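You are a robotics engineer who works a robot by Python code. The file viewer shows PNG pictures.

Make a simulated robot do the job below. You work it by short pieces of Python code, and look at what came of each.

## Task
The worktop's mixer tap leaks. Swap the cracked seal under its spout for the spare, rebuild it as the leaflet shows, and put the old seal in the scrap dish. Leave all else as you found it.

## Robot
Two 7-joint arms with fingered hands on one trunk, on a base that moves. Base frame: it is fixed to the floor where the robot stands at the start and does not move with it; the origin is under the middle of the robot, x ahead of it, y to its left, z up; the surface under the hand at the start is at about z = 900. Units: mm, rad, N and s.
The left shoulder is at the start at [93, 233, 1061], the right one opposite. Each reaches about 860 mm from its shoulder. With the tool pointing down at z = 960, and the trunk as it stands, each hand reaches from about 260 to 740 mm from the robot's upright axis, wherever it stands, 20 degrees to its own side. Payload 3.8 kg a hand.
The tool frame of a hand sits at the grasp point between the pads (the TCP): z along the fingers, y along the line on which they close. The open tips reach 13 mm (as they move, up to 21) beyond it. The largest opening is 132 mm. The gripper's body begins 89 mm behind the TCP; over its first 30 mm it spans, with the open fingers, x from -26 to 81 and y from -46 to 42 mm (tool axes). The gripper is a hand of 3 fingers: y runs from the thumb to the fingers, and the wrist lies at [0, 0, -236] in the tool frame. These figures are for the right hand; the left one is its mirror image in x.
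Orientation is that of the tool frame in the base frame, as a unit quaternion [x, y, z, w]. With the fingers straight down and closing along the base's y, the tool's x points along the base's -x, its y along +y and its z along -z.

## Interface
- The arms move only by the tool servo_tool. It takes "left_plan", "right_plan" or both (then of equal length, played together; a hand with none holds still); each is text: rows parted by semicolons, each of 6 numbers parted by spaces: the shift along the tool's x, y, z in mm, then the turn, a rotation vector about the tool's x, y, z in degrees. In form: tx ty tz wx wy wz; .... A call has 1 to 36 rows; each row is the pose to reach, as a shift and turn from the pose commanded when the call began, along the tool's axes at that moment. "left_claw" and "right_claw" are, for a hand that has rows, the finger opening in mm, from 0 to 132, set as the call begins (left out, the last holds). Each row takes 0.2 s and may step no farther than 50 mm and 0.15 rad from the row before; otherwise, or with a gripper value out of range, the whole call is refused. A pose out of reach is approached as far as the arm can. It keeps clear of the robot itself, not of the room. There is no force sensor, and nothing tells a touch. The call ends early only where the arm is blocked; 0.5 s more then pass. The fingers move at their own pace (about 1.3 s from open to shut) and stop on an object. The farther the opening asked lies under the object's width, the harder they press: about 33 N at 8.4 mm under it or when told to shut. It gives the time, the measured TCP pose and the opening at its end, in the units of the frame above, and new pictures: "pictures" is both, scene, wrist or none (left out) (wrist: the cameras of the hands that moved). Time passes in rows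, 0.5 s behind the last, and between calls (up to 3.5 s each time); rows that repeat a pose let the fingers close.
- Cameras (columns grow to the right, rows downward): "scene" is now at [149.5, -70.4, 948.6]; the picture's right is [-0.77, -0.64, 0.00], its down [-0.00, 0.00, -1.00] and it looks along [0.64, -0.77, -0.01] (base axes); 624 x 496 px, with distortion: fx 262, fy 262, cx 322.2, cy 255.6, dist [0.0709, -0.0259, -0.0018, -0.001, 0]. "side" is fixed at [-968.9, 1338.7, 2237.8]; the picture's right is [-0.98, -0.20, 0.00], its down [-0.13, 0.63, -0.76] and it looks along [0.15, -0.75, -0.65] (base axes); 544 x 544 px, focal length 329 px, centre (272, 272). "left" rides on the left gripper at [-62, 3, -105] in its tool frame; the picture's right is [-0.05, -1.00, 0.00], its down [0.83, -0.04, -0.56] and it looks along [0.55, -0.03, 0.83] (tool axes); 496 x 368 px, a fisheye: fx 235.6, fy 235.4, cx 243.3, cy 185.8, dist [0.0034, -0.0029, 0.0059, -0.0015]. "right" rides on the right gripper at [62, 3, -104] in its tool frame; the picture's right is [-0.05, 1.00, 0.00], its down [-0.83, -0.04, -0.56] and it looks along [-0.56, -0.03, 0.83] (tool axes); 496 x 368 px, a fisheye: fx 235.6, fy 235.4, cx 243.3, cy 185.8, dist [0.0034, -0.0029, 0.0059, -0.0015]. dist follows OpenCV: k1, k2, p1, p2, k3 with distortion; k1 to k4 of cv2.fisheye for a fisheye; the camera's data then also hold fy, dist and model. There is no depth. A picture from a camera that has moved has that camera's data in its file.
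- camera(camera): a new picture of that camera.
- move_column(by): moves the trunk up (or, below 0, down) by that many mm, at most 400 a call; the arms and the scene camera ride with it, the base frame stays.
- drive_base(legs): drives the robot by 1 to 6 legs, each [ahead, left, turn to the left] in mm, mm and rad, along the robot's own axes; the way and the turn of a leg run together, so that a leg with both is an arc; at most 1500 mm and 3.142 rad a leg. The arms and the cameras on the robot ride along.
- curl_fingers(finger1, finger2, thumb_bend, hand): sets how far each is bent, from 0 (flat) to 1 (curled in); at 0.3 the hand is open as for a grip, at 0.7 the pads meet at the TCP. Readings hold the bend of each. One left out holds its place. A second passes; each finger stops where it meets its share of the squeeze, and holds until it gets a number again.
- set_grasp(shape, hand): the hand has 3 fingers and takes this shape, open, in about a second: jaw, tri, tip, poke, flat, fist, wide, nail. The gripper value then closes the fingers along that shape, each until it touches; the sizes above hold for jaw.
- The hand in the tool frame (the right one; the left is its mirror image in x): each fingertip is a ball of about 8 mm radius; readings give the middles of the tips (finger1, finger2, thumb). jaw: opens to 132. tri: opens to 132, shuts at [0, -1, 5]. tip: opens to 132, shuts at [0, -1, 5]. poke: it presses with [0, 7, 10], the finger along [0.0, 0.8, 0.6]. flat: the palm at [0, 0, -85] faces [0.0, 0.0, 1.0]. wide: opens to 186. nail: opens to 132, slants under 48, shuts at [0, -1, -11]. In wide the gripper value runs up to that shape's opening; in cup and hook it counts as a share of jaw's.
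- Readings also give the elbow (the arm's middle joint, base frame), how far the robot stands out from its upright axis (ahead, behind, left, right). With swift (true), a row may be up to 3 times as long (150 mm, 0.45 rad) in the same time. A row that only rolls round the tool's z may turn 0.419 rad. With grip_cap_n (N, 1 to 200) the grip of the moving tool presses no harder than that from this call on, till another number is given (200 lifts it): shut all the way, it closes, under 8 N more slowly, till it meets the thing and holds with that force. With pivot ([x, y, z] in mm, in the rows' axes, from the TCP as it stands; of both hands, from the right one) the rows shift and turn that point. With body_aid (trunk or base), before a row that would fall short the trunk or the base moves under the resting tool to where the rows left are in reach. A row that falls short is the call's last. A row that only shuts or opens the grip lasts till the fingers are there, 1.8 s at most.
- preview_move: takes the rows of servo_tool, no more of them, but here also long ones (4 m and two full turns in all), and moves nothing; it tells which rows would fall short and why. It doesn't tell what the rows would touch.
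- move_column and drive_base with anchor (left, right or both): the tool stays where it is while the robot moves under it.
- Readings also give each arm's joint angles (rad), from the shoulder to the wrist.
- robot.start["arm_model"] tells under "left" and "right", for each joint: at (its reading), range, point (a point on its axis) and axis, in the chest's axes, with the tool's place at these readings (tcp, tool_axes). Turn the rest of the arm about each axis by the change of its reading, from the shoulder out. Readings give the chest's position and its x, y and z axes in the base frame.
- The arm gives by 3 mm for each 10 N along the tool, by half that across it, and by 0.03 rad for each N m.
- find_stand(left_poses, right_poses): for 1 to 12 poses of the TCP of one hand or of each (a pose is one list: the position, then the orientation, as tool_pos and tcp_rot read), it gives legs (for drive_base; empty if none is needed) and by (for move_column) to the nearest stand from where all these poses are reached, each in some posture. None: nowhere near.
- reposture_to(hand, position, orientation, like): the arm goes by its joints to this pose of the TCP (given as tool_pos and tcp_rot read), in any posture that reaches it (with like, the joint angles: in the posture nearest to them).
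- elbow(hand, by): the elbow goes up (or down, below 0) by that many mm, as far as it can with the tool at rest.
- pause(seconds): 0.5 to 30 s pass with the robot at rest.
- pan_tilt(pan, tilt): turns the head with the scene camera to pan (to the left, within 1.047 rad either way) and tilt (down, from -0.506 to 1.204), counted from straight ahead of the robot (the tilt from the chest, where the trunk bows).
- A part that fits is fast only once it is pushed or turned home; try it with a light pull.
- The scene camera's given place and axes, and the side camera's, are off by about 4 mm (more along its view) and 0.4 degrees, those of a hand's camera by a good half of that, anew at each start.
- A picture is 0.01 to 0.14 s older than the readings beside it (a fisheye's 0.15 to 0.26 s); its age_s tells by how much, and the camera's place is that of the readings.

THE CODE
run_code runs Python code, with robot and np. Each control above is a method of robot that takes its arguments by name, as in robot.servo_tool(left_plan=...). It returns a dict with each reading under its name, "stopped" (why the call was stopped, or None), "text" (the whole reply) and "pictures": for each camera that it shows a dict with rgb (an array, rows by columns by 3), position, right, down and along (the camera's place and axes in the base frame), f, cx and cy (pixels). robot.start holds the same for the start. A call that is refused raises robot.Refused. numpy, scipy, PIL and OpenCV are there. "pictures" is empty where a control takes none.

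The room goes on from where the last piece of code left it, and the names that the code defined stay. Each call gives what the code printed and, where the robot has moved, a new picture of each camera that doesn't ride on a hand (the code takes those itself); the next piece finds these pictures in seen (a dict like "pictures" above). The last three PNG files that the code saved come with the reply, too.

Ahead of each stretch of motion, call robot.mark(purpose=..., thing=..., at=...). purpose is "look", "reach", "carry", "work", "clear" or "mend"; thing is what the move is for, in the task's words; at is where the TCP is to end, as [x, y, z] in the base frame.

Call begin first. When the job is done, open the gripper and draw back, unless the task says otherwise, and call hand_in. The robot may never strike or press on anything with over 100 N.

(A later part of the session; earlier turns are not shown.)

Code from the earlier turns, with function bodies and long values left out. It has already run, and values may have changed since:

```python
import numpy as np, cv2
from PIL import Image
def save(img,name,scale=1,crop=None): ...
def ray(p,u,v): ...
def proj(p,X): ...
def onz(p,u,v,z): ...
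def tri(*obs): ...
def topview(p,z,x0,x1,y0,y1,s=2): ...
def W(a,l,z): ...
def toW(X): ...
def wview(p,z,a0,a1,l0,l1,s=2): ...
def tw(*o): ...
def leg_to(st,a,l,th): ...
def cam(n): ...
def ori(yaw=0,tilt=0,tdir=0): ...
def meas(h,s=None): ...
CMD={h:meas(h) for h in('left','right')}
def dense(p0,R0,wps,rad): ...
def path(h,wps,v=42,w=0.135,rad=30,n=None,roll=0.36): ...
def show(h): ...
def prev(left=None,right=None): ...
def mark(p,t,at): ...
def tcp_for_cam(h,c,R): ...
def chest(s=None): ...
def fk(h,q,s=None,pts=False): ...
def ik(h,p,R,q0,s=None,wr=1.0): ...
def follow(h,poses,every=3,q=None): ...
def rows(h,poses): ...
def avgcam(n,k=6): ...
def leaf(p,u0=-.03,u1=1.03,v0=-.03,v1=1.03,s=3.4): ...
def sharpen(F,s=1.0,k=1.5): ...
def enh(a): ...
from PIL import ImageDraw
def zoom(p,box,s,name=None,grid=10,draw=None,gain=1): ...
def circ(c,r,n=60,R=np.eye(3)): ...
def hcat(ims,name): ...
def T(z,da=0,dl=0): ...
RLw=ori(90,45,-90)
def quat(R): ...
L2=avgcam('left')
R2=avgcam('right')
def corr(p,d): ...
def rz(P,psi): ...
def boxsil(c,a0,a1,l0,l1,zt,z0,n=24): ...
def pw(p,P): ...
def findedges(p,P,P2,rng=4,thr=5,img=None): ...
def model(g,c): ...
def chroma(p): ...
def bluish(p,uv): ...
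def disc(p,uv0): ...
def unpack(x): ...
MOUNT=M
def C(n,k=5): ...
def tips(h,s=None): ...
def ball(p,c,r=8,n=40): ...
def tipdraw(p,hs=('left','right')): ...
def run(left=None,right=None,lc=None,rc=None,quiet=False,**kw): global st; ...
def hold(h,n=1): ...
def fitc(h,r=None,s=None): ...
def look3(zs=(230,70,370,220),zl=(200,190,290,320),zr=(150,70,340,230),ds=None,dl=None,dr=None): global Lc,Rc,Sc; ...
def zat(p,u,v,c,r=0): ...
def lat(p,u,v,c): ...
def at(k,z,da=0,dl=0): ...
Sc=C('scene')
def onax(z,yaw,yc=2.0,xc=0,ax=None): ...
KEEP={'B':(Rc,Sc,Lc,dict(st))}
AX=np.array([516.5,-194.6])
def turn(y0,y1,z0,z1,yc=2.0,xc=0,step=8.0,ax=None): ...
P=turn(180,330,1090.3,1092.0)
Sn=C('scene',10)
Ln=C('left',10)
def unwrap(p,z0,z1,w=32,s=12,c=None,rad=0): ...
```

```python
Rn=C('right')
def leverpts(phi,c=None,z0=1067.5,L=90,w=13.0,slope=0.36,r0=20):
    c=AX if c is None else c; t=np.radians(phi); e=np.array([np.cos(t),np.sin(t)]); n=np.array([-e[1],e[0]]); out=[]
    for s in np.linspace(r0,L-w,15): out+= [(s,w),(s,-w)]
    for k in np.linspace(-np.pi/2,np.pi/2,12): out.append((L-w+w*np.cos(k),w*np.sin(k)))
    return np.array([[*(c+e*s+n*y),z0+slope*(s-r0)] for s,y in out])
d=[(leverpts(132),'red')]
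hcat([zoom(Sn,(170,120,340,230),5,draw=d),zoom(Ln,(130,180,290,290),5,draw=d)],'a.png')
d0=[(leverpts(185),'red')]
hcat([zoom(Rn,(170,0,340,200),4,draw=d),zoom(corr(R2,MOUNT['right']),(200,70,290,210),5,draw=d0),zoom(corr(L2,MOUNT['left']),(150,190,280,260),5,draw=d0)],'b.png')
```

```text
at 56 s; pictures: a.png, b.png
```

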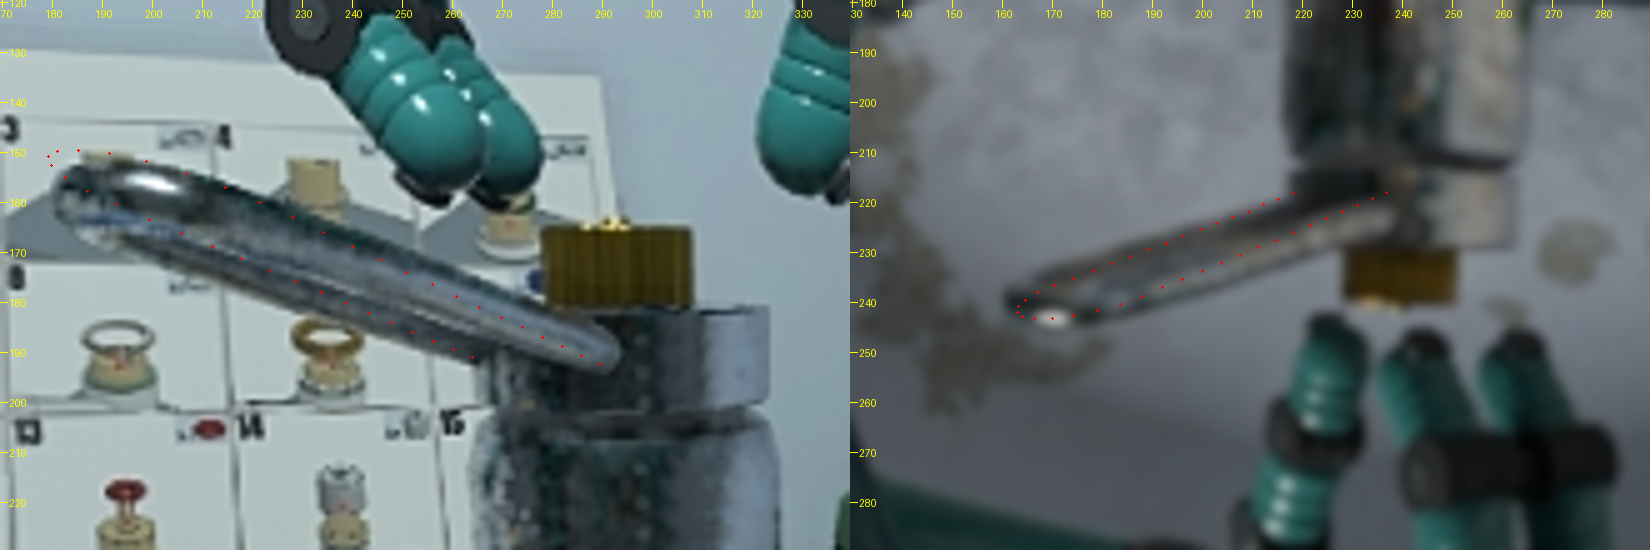

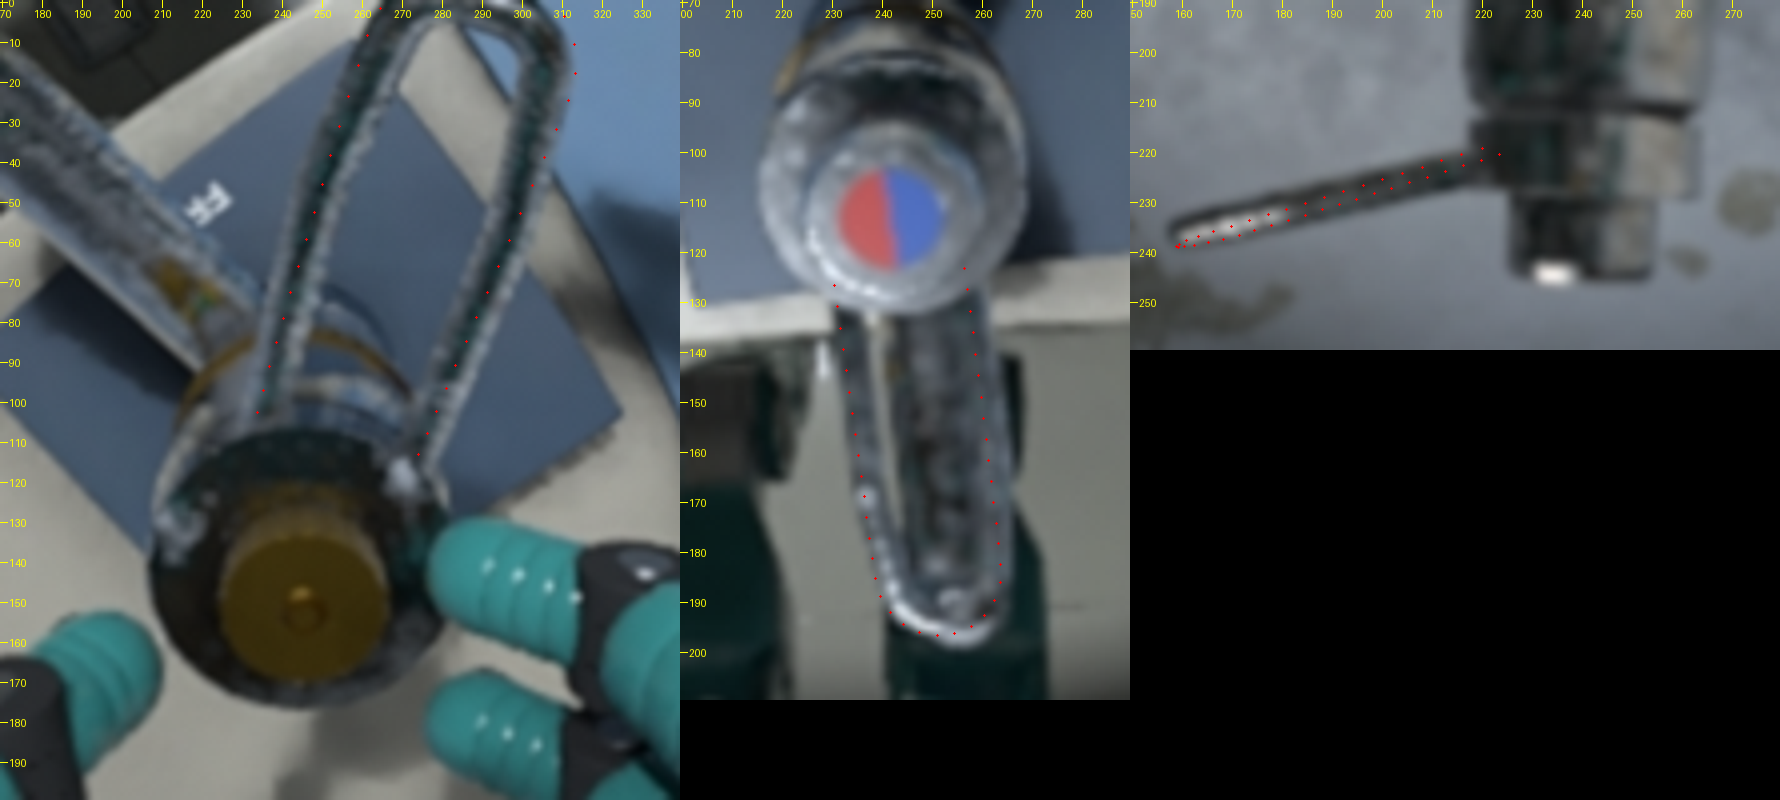

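```python
AX=np.array([516.3,-195.0])
def levpt(phi,s): t=np.radians(phi); return np.array([AX[0]+s*np.cos(t),AX[1]+s*np.sin(t),1068.5+0.29*(s-20)])
def side(head,tilt,h='left'): return ori(head+180 if h=='left' else head,tilt,head)
RH=side(-68,62); print(RH, np.allclose(side(-90,45),RLw))
pH=levpt(132,66)-RH@[-6,0,5]; print(pH)
PL=path('left',[(pH-RH[:,2]*55,RH),(pH,RH,14)],rad=25)
PR=turn(330,8,1106,1106)
print(len(PL),len(PR))
prev(left=PL); follow('left',PL,4)
for p,R in PL[::2]: print(np.round(p+R@[0,40,5]),np.round(p+R@[0,-40,5]))
print(levpt(132,88))
```

```text
[[ 0.176 -0.927  0.331]
 [-0.435 -0.375 -0.819]
 [ 0.883  0.    -0.469]] True
[ 471.539 -144.471 1089.485]
9 42
9 rows: every row is in reach
left fingertips at the last pose, as now bent (base frame): [[317.0, -301.0, 1076.0], [317.0, -312.0, 1098.0], [466.0, -301.0, 1087.0]]
0 [ 1.38  1.25 -1.07  2.02 -1.08  0.88  0.96] 0.0 [ 331.  351. 1209.]
4 [ 1.32  1.36 -1.    2.46 -1.84  0.53  2.  ] 0.0 [ 301.  374. 1217.]
8 [ 1.31  1.18 -1.02  2.4  -2.03  0.61  2.12] 0.0 [ 341.  343. 1186.]
[ 467.  -74. 1054.] [ 547.  -71. 1054.]
[ 439.  -99. 1087.] [ 517.  -81. 1088.]
[ 423. -127. 1106.] [ 498.  -97. 1106.]
[ 430. -149. 1096.] [ 504. -119. 1096.]
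[ 436. -164. 1087.] [ 510. -134. 1087.]
[ 457.417 -129.603 1088.22 ]
at 56 s; pictures: scene, side
```

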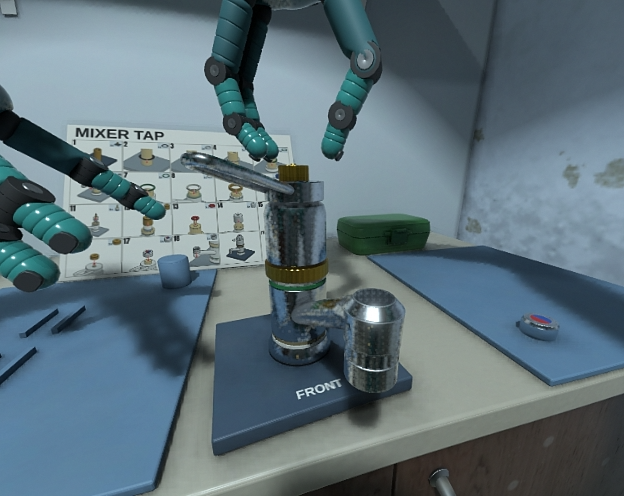

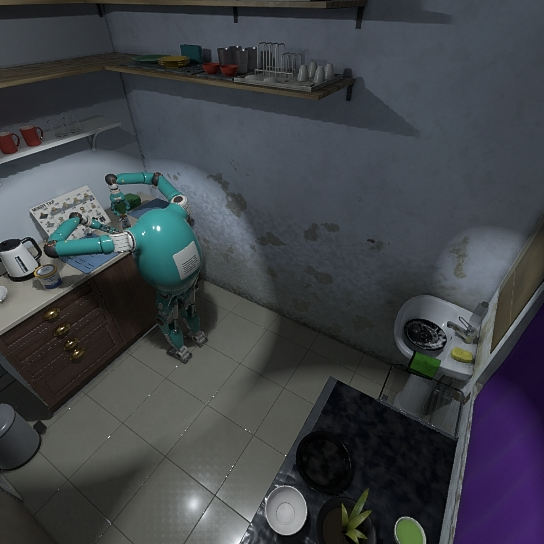

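```python
def roll(h,y0,y1,step=20):
    n=int(np.ceil(abs(y1-y0)/step))+1; t=np.arange(1,n+1); tot=n-1
    s=np.where(t<1.01,t*t/2,np.where(t>tot,tot-(n-t)**2/2,t-.5))/tot
    p=CMD[h][0]; return [(p.copy(),ori(y0+(y1-y0)*k)) for k in s]
pH=levpt(132,66)-RH@[6,0,5]
PR=roll('right',330,8)
PL=path('left',[(pH-RH[:,2]*55,RH),(pH,RH,14)],rad=25,n=len(PR)-3)
mark('reach','lever of the tap',pH)
run(left=PL,right=PR,lc=66)
look3(zs=(130,90,370,240),zl=(150,100,330,290),zr=None)
```

```text
t 59.8 rows 18
left pos [ 469.  -141.6 1079. ] err [-0.5 -2.4  0.1] rot err(W,deg) [-0.23  0.03 -0.21] open 65.6 jaw 
   tips [[-12.0, 41.2, 5.3], [11.4, 40.8, 4.9], [-0.3, -42.4, 3.9]] J [1.333, 1.211, -1.107, 2.409, -2.089, 0.546, 2.168] elbow [ 336.  347. 1194.]
right pos [ 517.1 -196.8 1106. ] err [ 1.6 -0.5  0. ] rot err(W,deg) [-0.11 -0.03 -0.06] open 41.9 jaw 
   tips [[12.1, 27.7, 4.5], [-11.4, 28.7, 5.3], [0.1, -29.6, 4.1]] J [2.244, 0.866, -1.745, 1.7, -0.981, 1.37, 2.573] elbow [ 369. -453. 1385.]
at 60 s; pictures: scene, side
```

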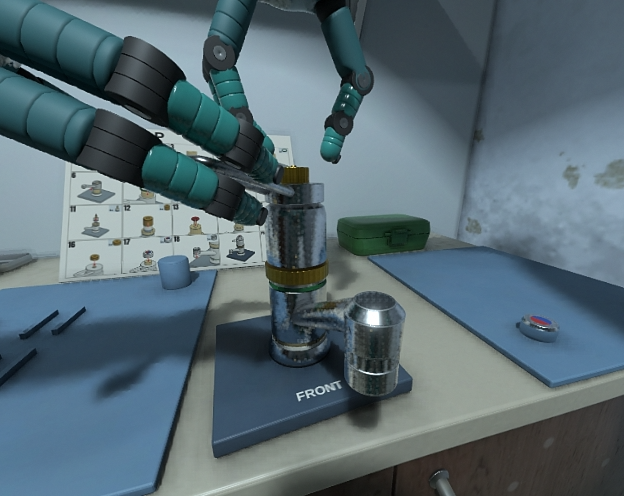

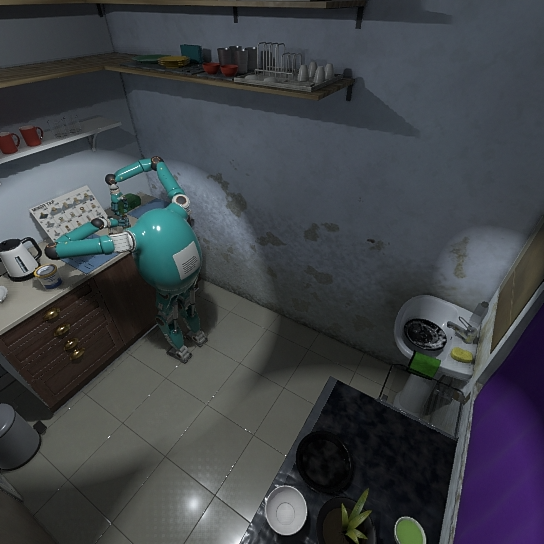

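```python
def hcat(ims,name):
    Wd=sum(i.width for i in ims); H=max(i.height for i in ims); o=Image.new('RGB',(Wd,H)); x=0
    for i in ims: o.paste(i,(x,0)); x+=i.width
    k=min(1,1900/Wd,1600/H)
    if k<1: o=o.resize((int(Wd*k),int(H*k)),Image.LANCZOS)
    o.save(name)
mark('work','lever of the tap',pH)
run(left=hold('left',2),right=[onax(1101,8),onax(1097,8)],lc=27)
look3(zs=(130,90,370,240),zl=(150,100,330,290),zr=(150,0,400,230))
```

```text
t 60.6 rows 2
left pos [ 468.7 -141.3 1079.3] err [-0.7 -2.   0.4] rot err(W,deg) [-0.06  0.02 -0.17] open 33.9 jaw 
   tips [[-12.0, 25.2, 3.9], [12.7, 24.0, 4.6], [0.0, -24.0, 4.3]] J [1.333, 1.211, -1.107, 2.409, -2.089, 0.546, 2.168] elbow [ 336.  347. 1194.]
right pos [ 516.6 -198.  1096.5] err [ 0.  -1.  -0.5] rot err(W,deg) [-0.14  0.08  0.05] open 41.9 jaw 
   tips [[12.1, 27.7, 4.5], [-11.4, 28.7, 5.3], [0.1, -29.6, 4.1]] J [2.231, 0.866, -1.751, 1.712, -0.997, 1.351, 2.574] elbow [ 371. -456. 1384.]
at 61 s; pictures: scene, side, a.png, b.png
```

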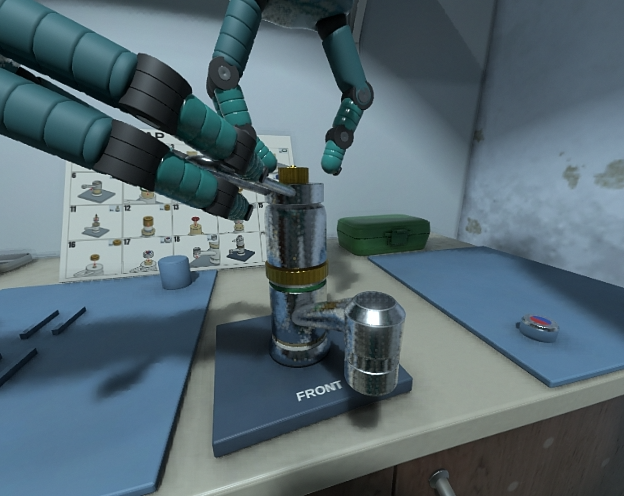

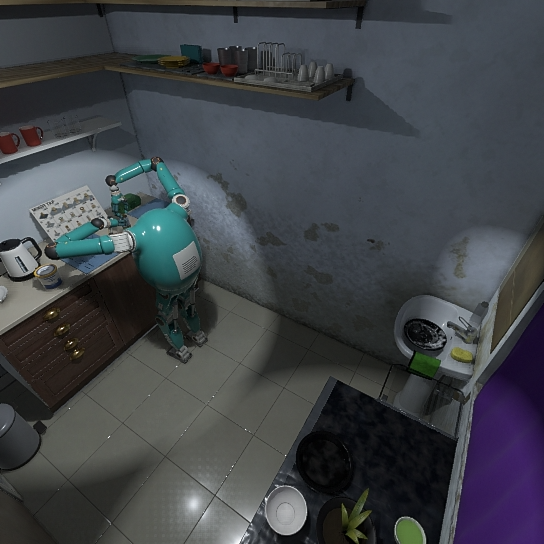

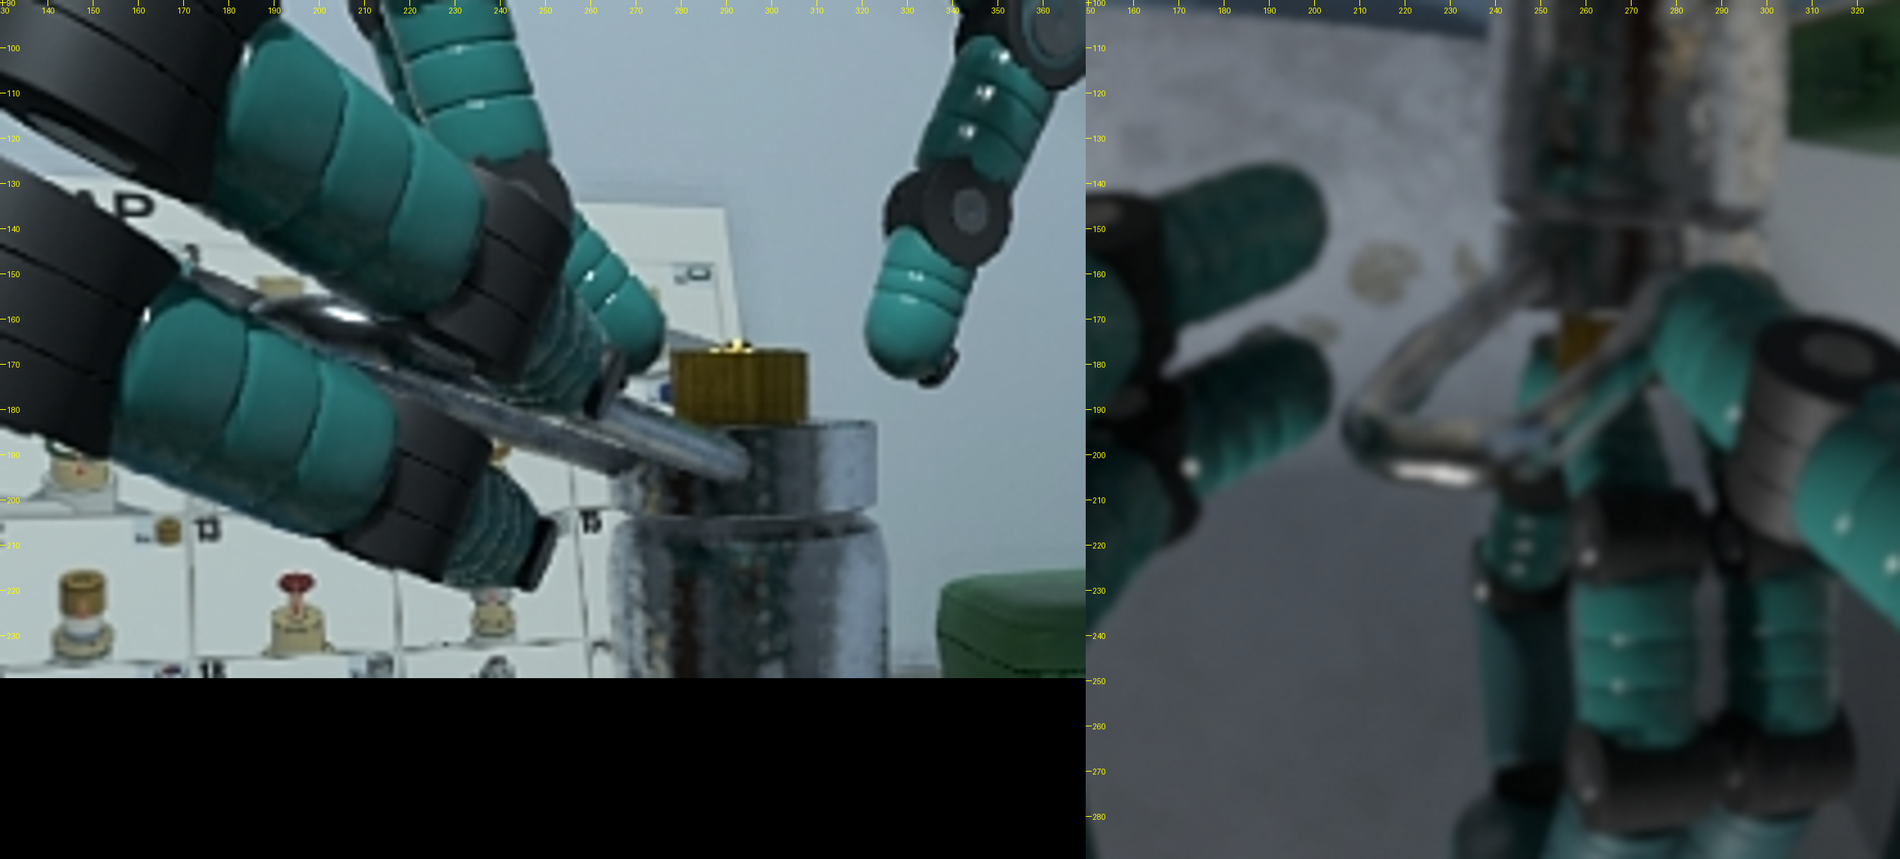

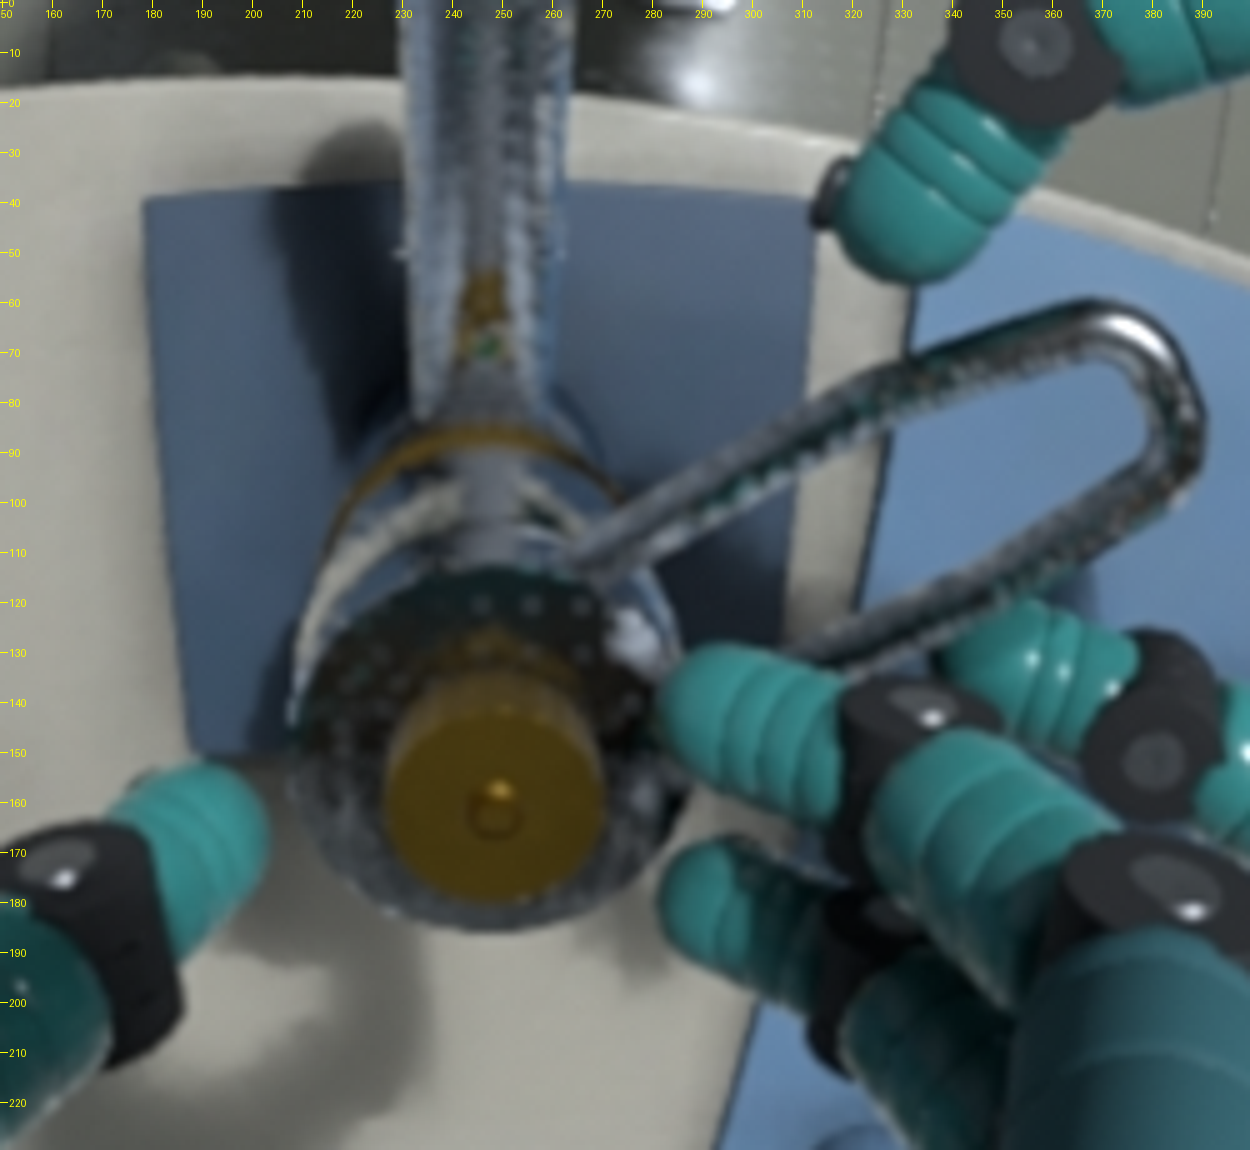

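```python
mark('work','thumb nut of the tap',T(1090))
run(right=[onax(1093,8),onax(1090.3,8)],quiet=True)
run(right=hold('right',3),rc=11)
run(right=turn(8,100,1090.3,1090.3))
show('left')
look3(zs=(200,110,370,230),zl=(150,100,330,290),zr=(150,0,400,230))
```

```text
t 63.1 rows 3
right pos [ 517.6 -196.  1089.2] err [ 1.   1.  -1.1] rot err(W,deg) [0.47 0.   0.05] open 26.2 jaw 
   tips [[12.4, 14.2, 3.2], [-11.4, 26.1, 6.2], [-0.3, -15.6, 2.6]] J [2.218, 0.866, -1.752, 1.719, -1.004, 1.332, 2.574] elbow [ 373. -456. 1379.]
t 66.2 rows 13
right pos [ 519.4 -194.  1090.1] err [ 1.1  0.7 -0.2] rot err(W,deg) [0.16 0.04 0.04] open 22.2 jaw 
   tips [[11.9, 16.0, 4.5], [-11.9, 14.9, 2.7], [-0.5, -14.1, 1.3]] J [2.068, 0.866, -1.536, 1.709, -1.127, 1.471, 1.045] elbow [ 394. -465. 1344.]
left pos [ 468.9 -140.8 1079.4] err [-0.6 -1.6  0.5] rot err(W,deg) [-0.27  0.05 -0.33] open 26.8 jaw 
   tips [[-12.1, 20.9, 5.5], [12.1, 19.2, 4.7], [-0.4, -24.0, 5.7]] J [1.337, 1.215, -1.103, 2.412, -2.087, 0.546, 2.169] elbow [ 337.  348. 1196.]
at 66 s; pictures: scene, side, a.png, b.png
```

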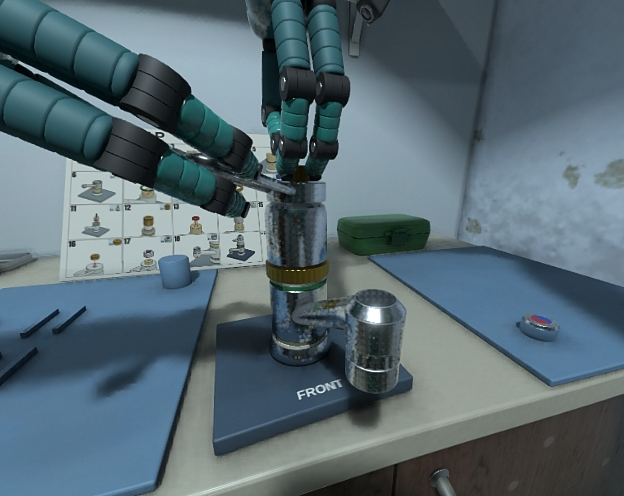

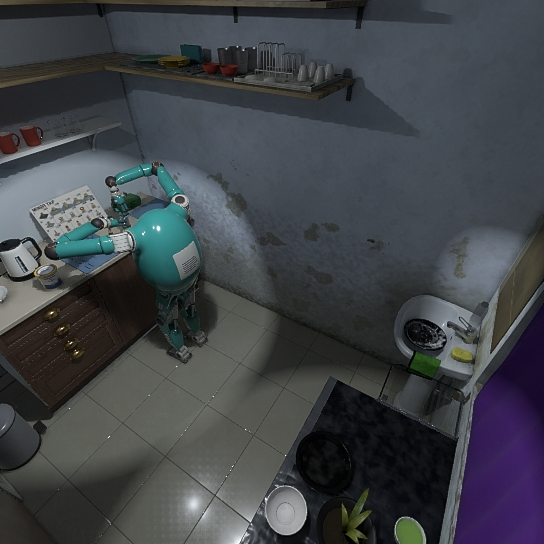

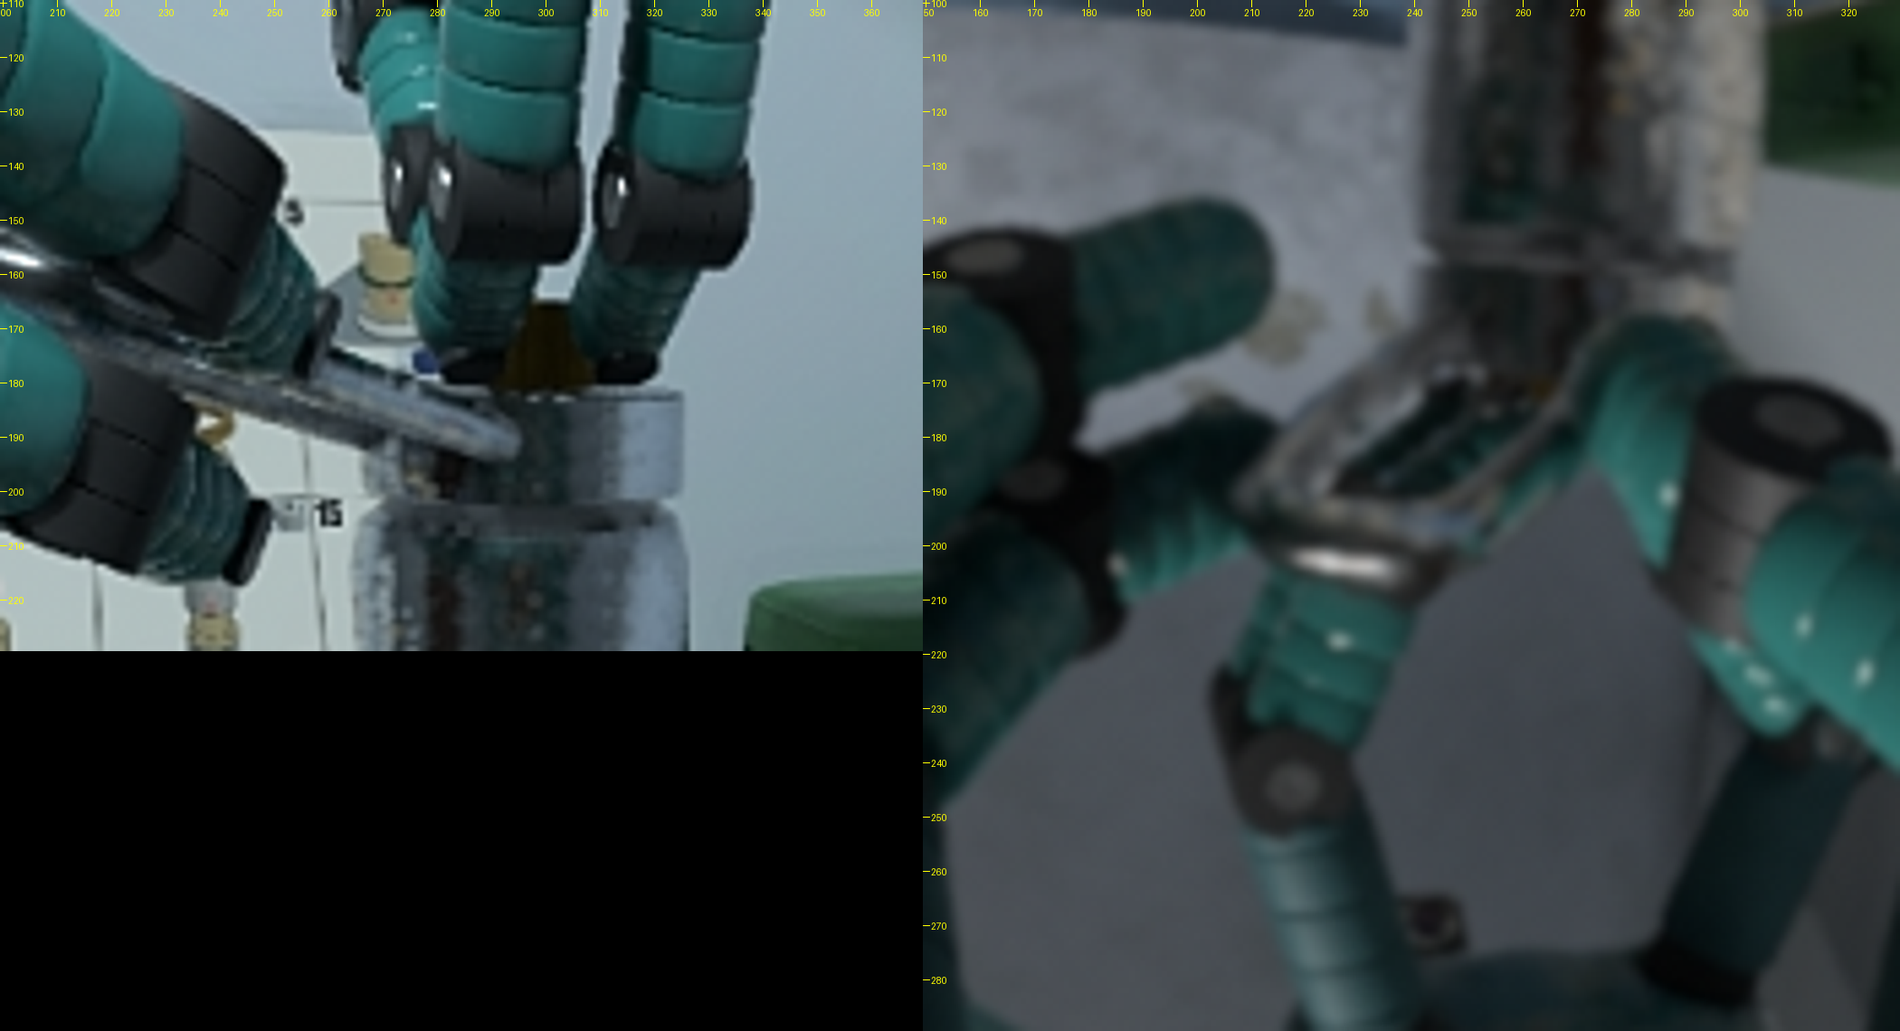

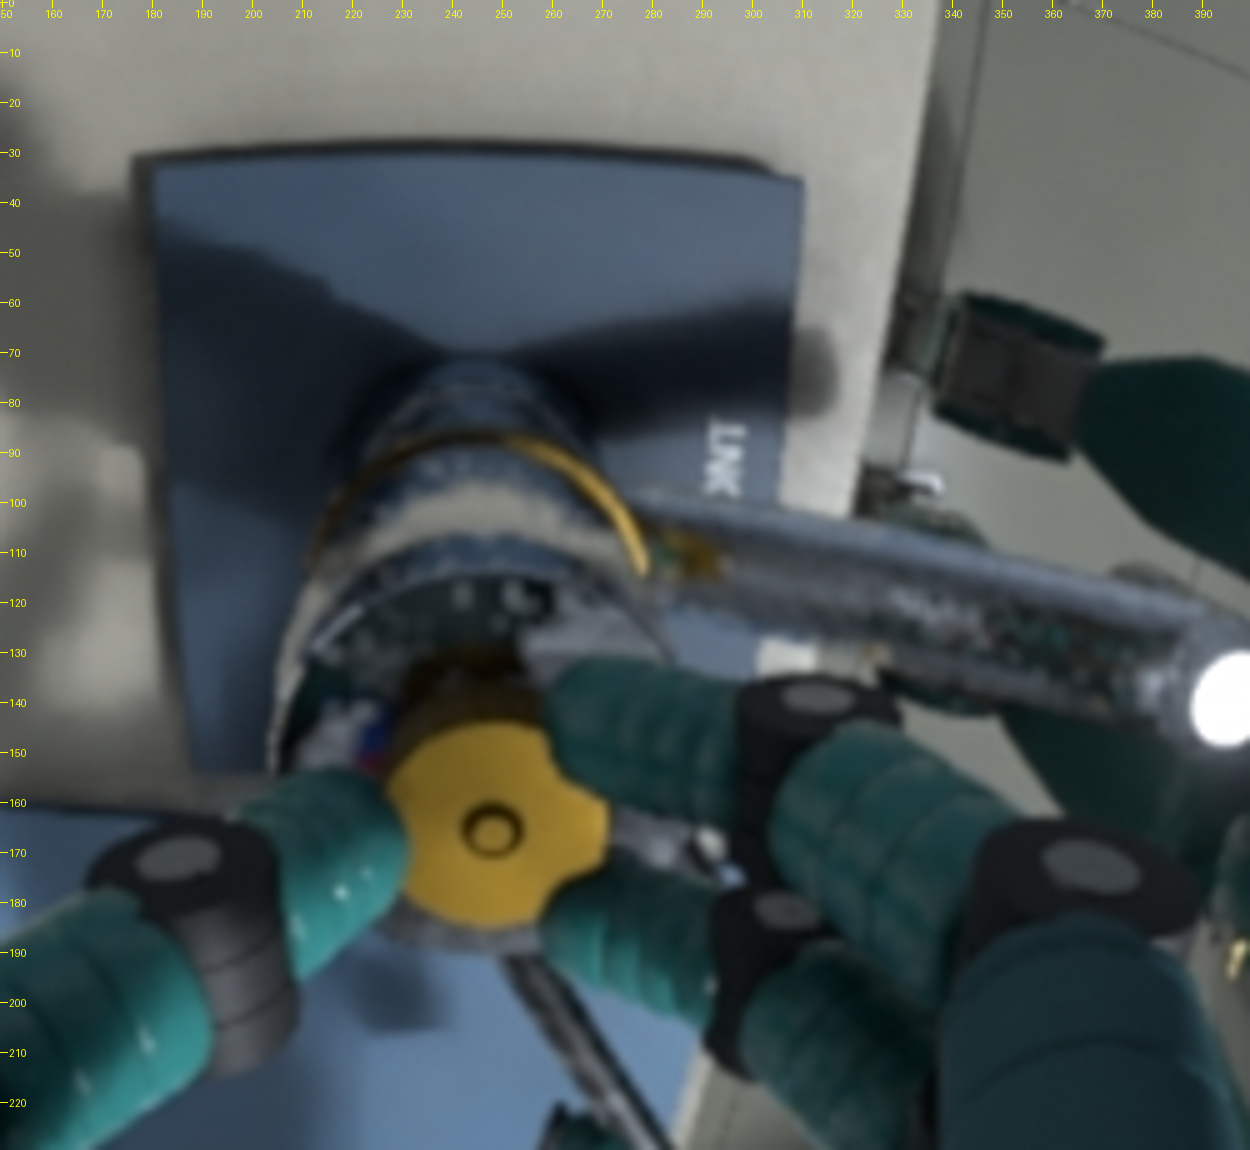

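```python
run(right=turn(100,330,1090.3,1091.0))
show('left')
look3(zs=(200,110,370,230),zl=(150,100,330,290),zr=None)
hcat([unwrap(Sn,1050,1100),unwrap(Sc,1050,1100)],'b.png')
```

```text
t 72.7 rows 30
right pos [ 514.1 -197.4 1090.2] err [-1.2 -0.7 -0.8] rot err(W,deg) [-0.25 -0.21  0.29] open 20.2 jaw 
   tips [[11.7, 16.7, 2.9], [-12.2, 14.9, 4.0], [0.1, -14.7, 2.0]] J [1.778, 0.808, -1.117, 1.723, -1.347, 1.756, -2.868] elbow [ 417. -473. 1266.]
left pos [ 467.9 -140.7 1077.1] err [-1.5 -1.5 -1.8] rot err(W,deg) [-0.12  0.04 -0.1 ] open 27.7 jaw 
   tips [[-12.1, 20.9, 5.5], [12.1, 21.9, 4.8], [0.2, -23.1, 4.5]] J [1.335, 1.215, -1.103, 2.412, -2.089, 0.55, 2.171] elbow [ 334.  348. 1192.]
at 73 s; pictures: scene, side, a.png, b.png
```

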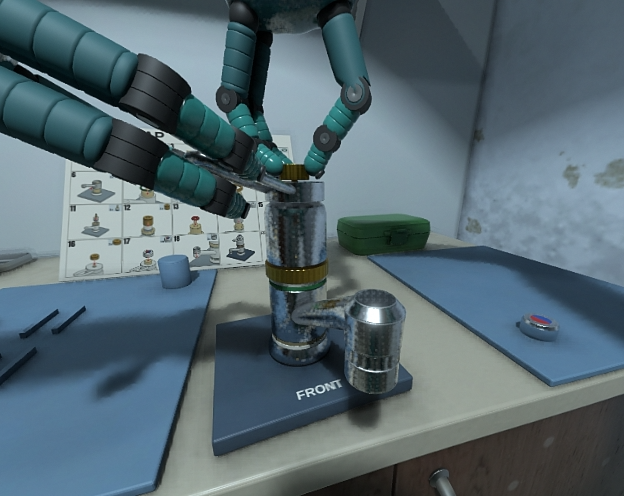

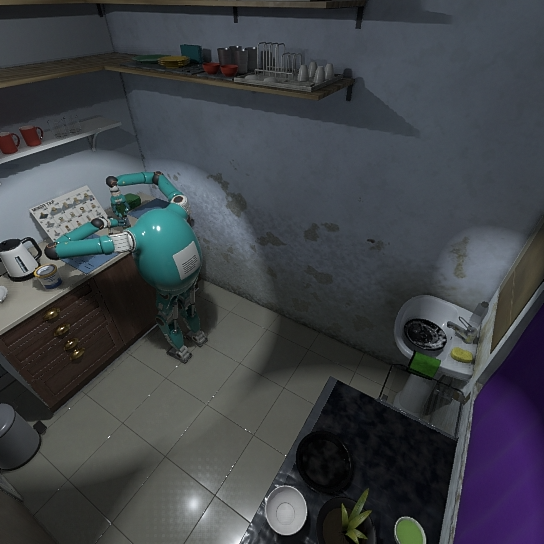

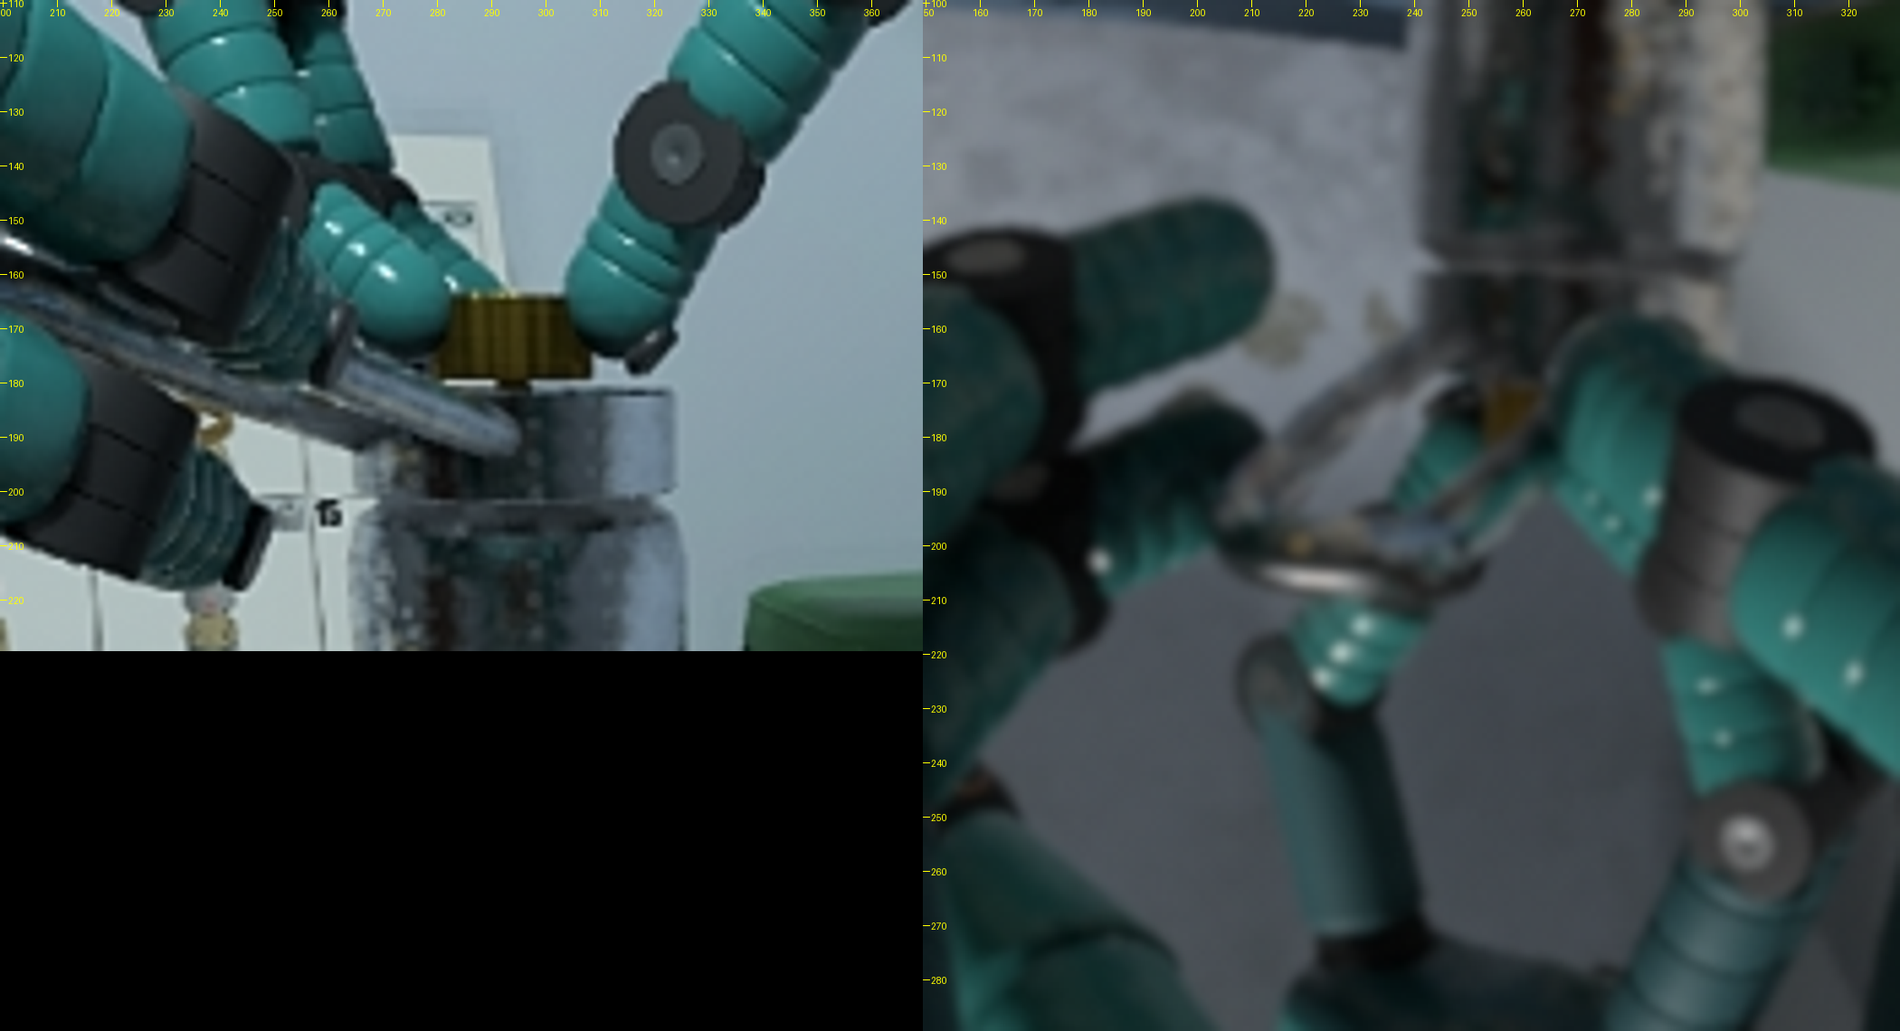

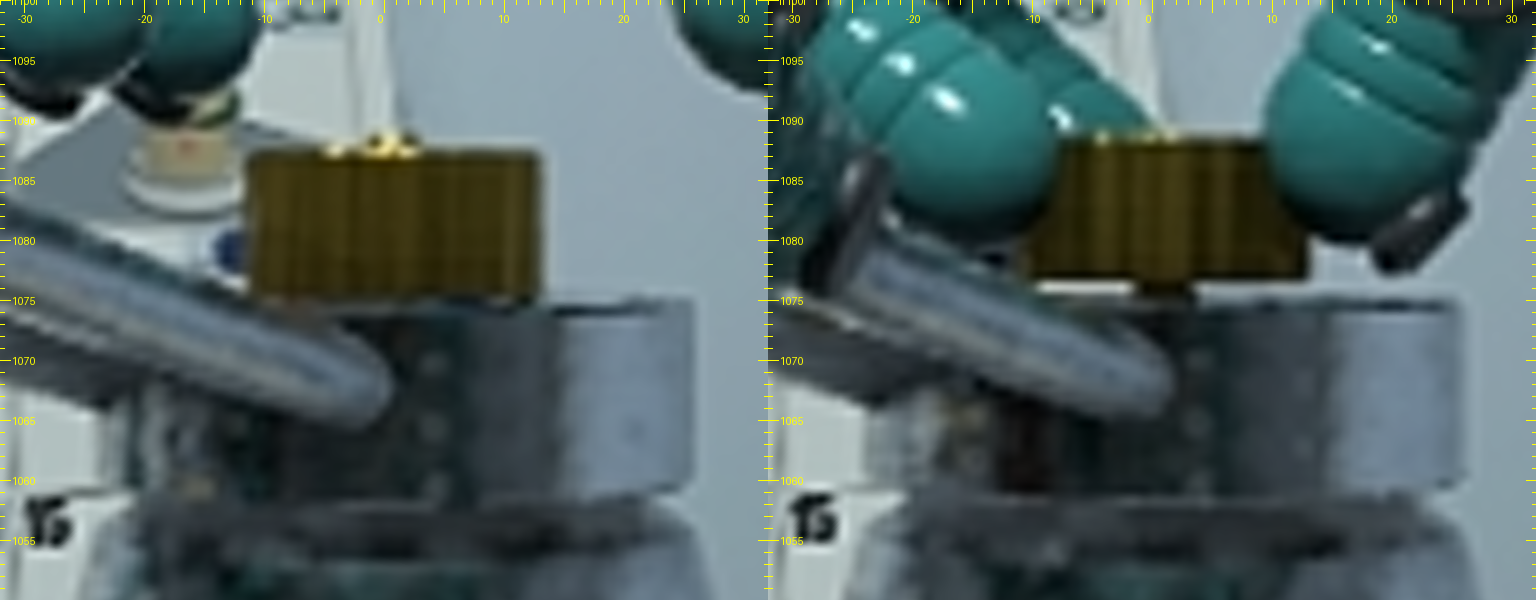

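```python
S_a=Sc
run(right=[onax(1092,330),onax(1093.5,330)])
Sc=C('scene')
hcat([unwrap(S_a,1050,1100),unwrap(Sc,1050,1100)],'b.png')
```

```text
t 73.3 rows 2
right pos [ 514.1 -197.7 1090.7] err [-1.2 -1.  -2.8] rot err(W,deg) [-0.24 -0.09  0.18] open 20.2 jaw 
   tips [[11.7, 16.7, 2.9], [-12.2, 14.9, 4.0], [0.1, -14.7, 2.0]] J [1.78, 0.808, -1.117, 1.721, -1.344, 1.758, -2.864] elbow [ 417. -473. 1266.]
at 73 s; pictures: scene, side, b.png
```

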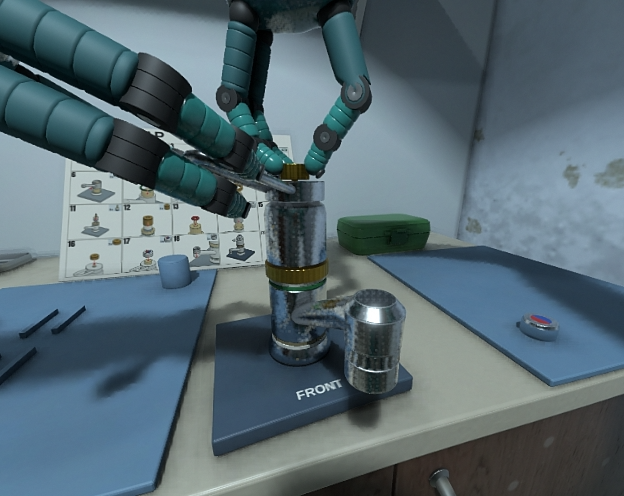

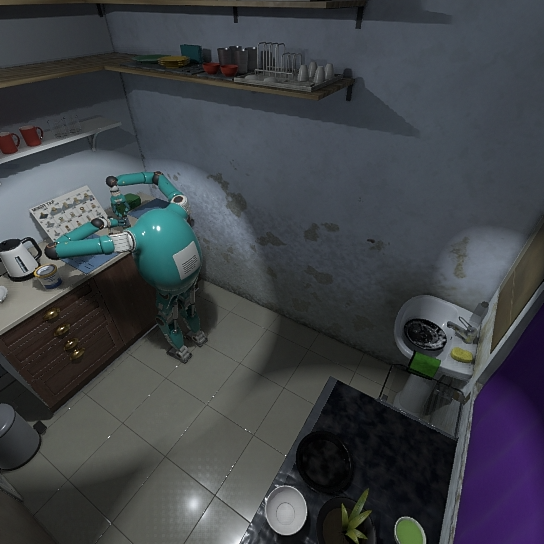

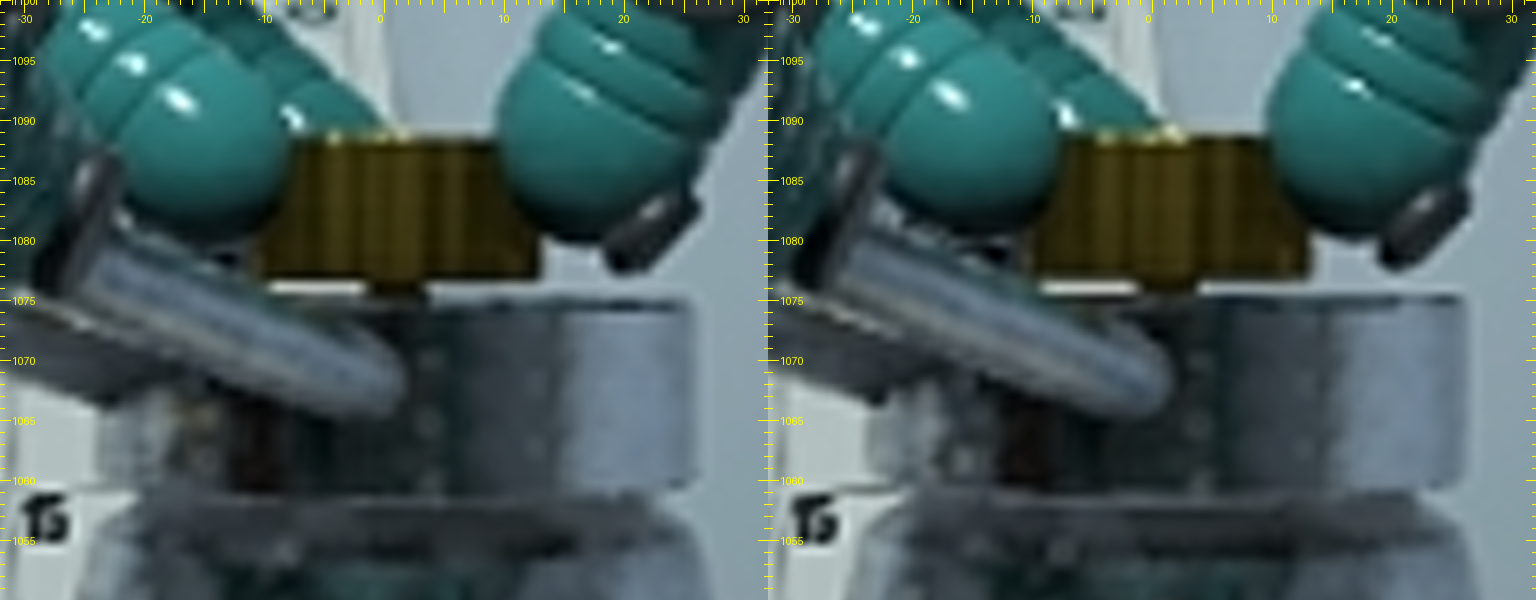

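```python
def regrip(y0,y1,zw,zg,op,cl,yc=2.0,n=3):
    run(right=[onax(zg+(zw-zg)*.3,y0,yc*.5),onax(zw,y0,0)],rc=op,quiet=True)
    run(right=roll('right',y0,y1),quiet=True)
    run(right=[onax((zw+zg)/2,y1,yc*.6),onax(zg,y1,yc)],quiet=True)
    run(right=hold('right',n),rc=cl)
regrip(330,8,1095.5,1091.6,36,11)
run(right=turn(8,170,1091.6,1093.5))
Sc=C('scene')
hcat([unwrap(S_a,1050,1100),unwrap(Sc,1050,1100)],'b.png')
```

```text
t 80.4 rows 3
right pos [ 515.9 -194.8 1093.1] err [-0.7  2.2  1.5] rot err(W,deg) [ 0.25 -0.06  0.17] open 19.2 jaw 
   tips [[12.8, 14.7, 4.3], [-12.2, 24.1, 6.3], [-0.2, -18.2, 3.4]] J [2.258, 0.864, -1.784, 1.721, -0.981, 1.323, 2.567] elbow [ 370. -454. 1387.]
t 85.3 rows 22
right pos [ 517.8 -193.8 1092.5] err [ 1.2 -0.8 -1. ] rot err(W,deg) [ 0.21  0.25 -0.15] open 16.7 jaw 
   tips [[11.8, 14.0, 4.3], [-12.7, 16.1, 5.1], [0.0, -15.1, 2.4]] J [1.969, 0.855, -1.384, 1.709, -1.201, 1.573, -0.129] elbow [ 402. -468. 1321.]
at 85 s; pictures: scene, side, b.png
```

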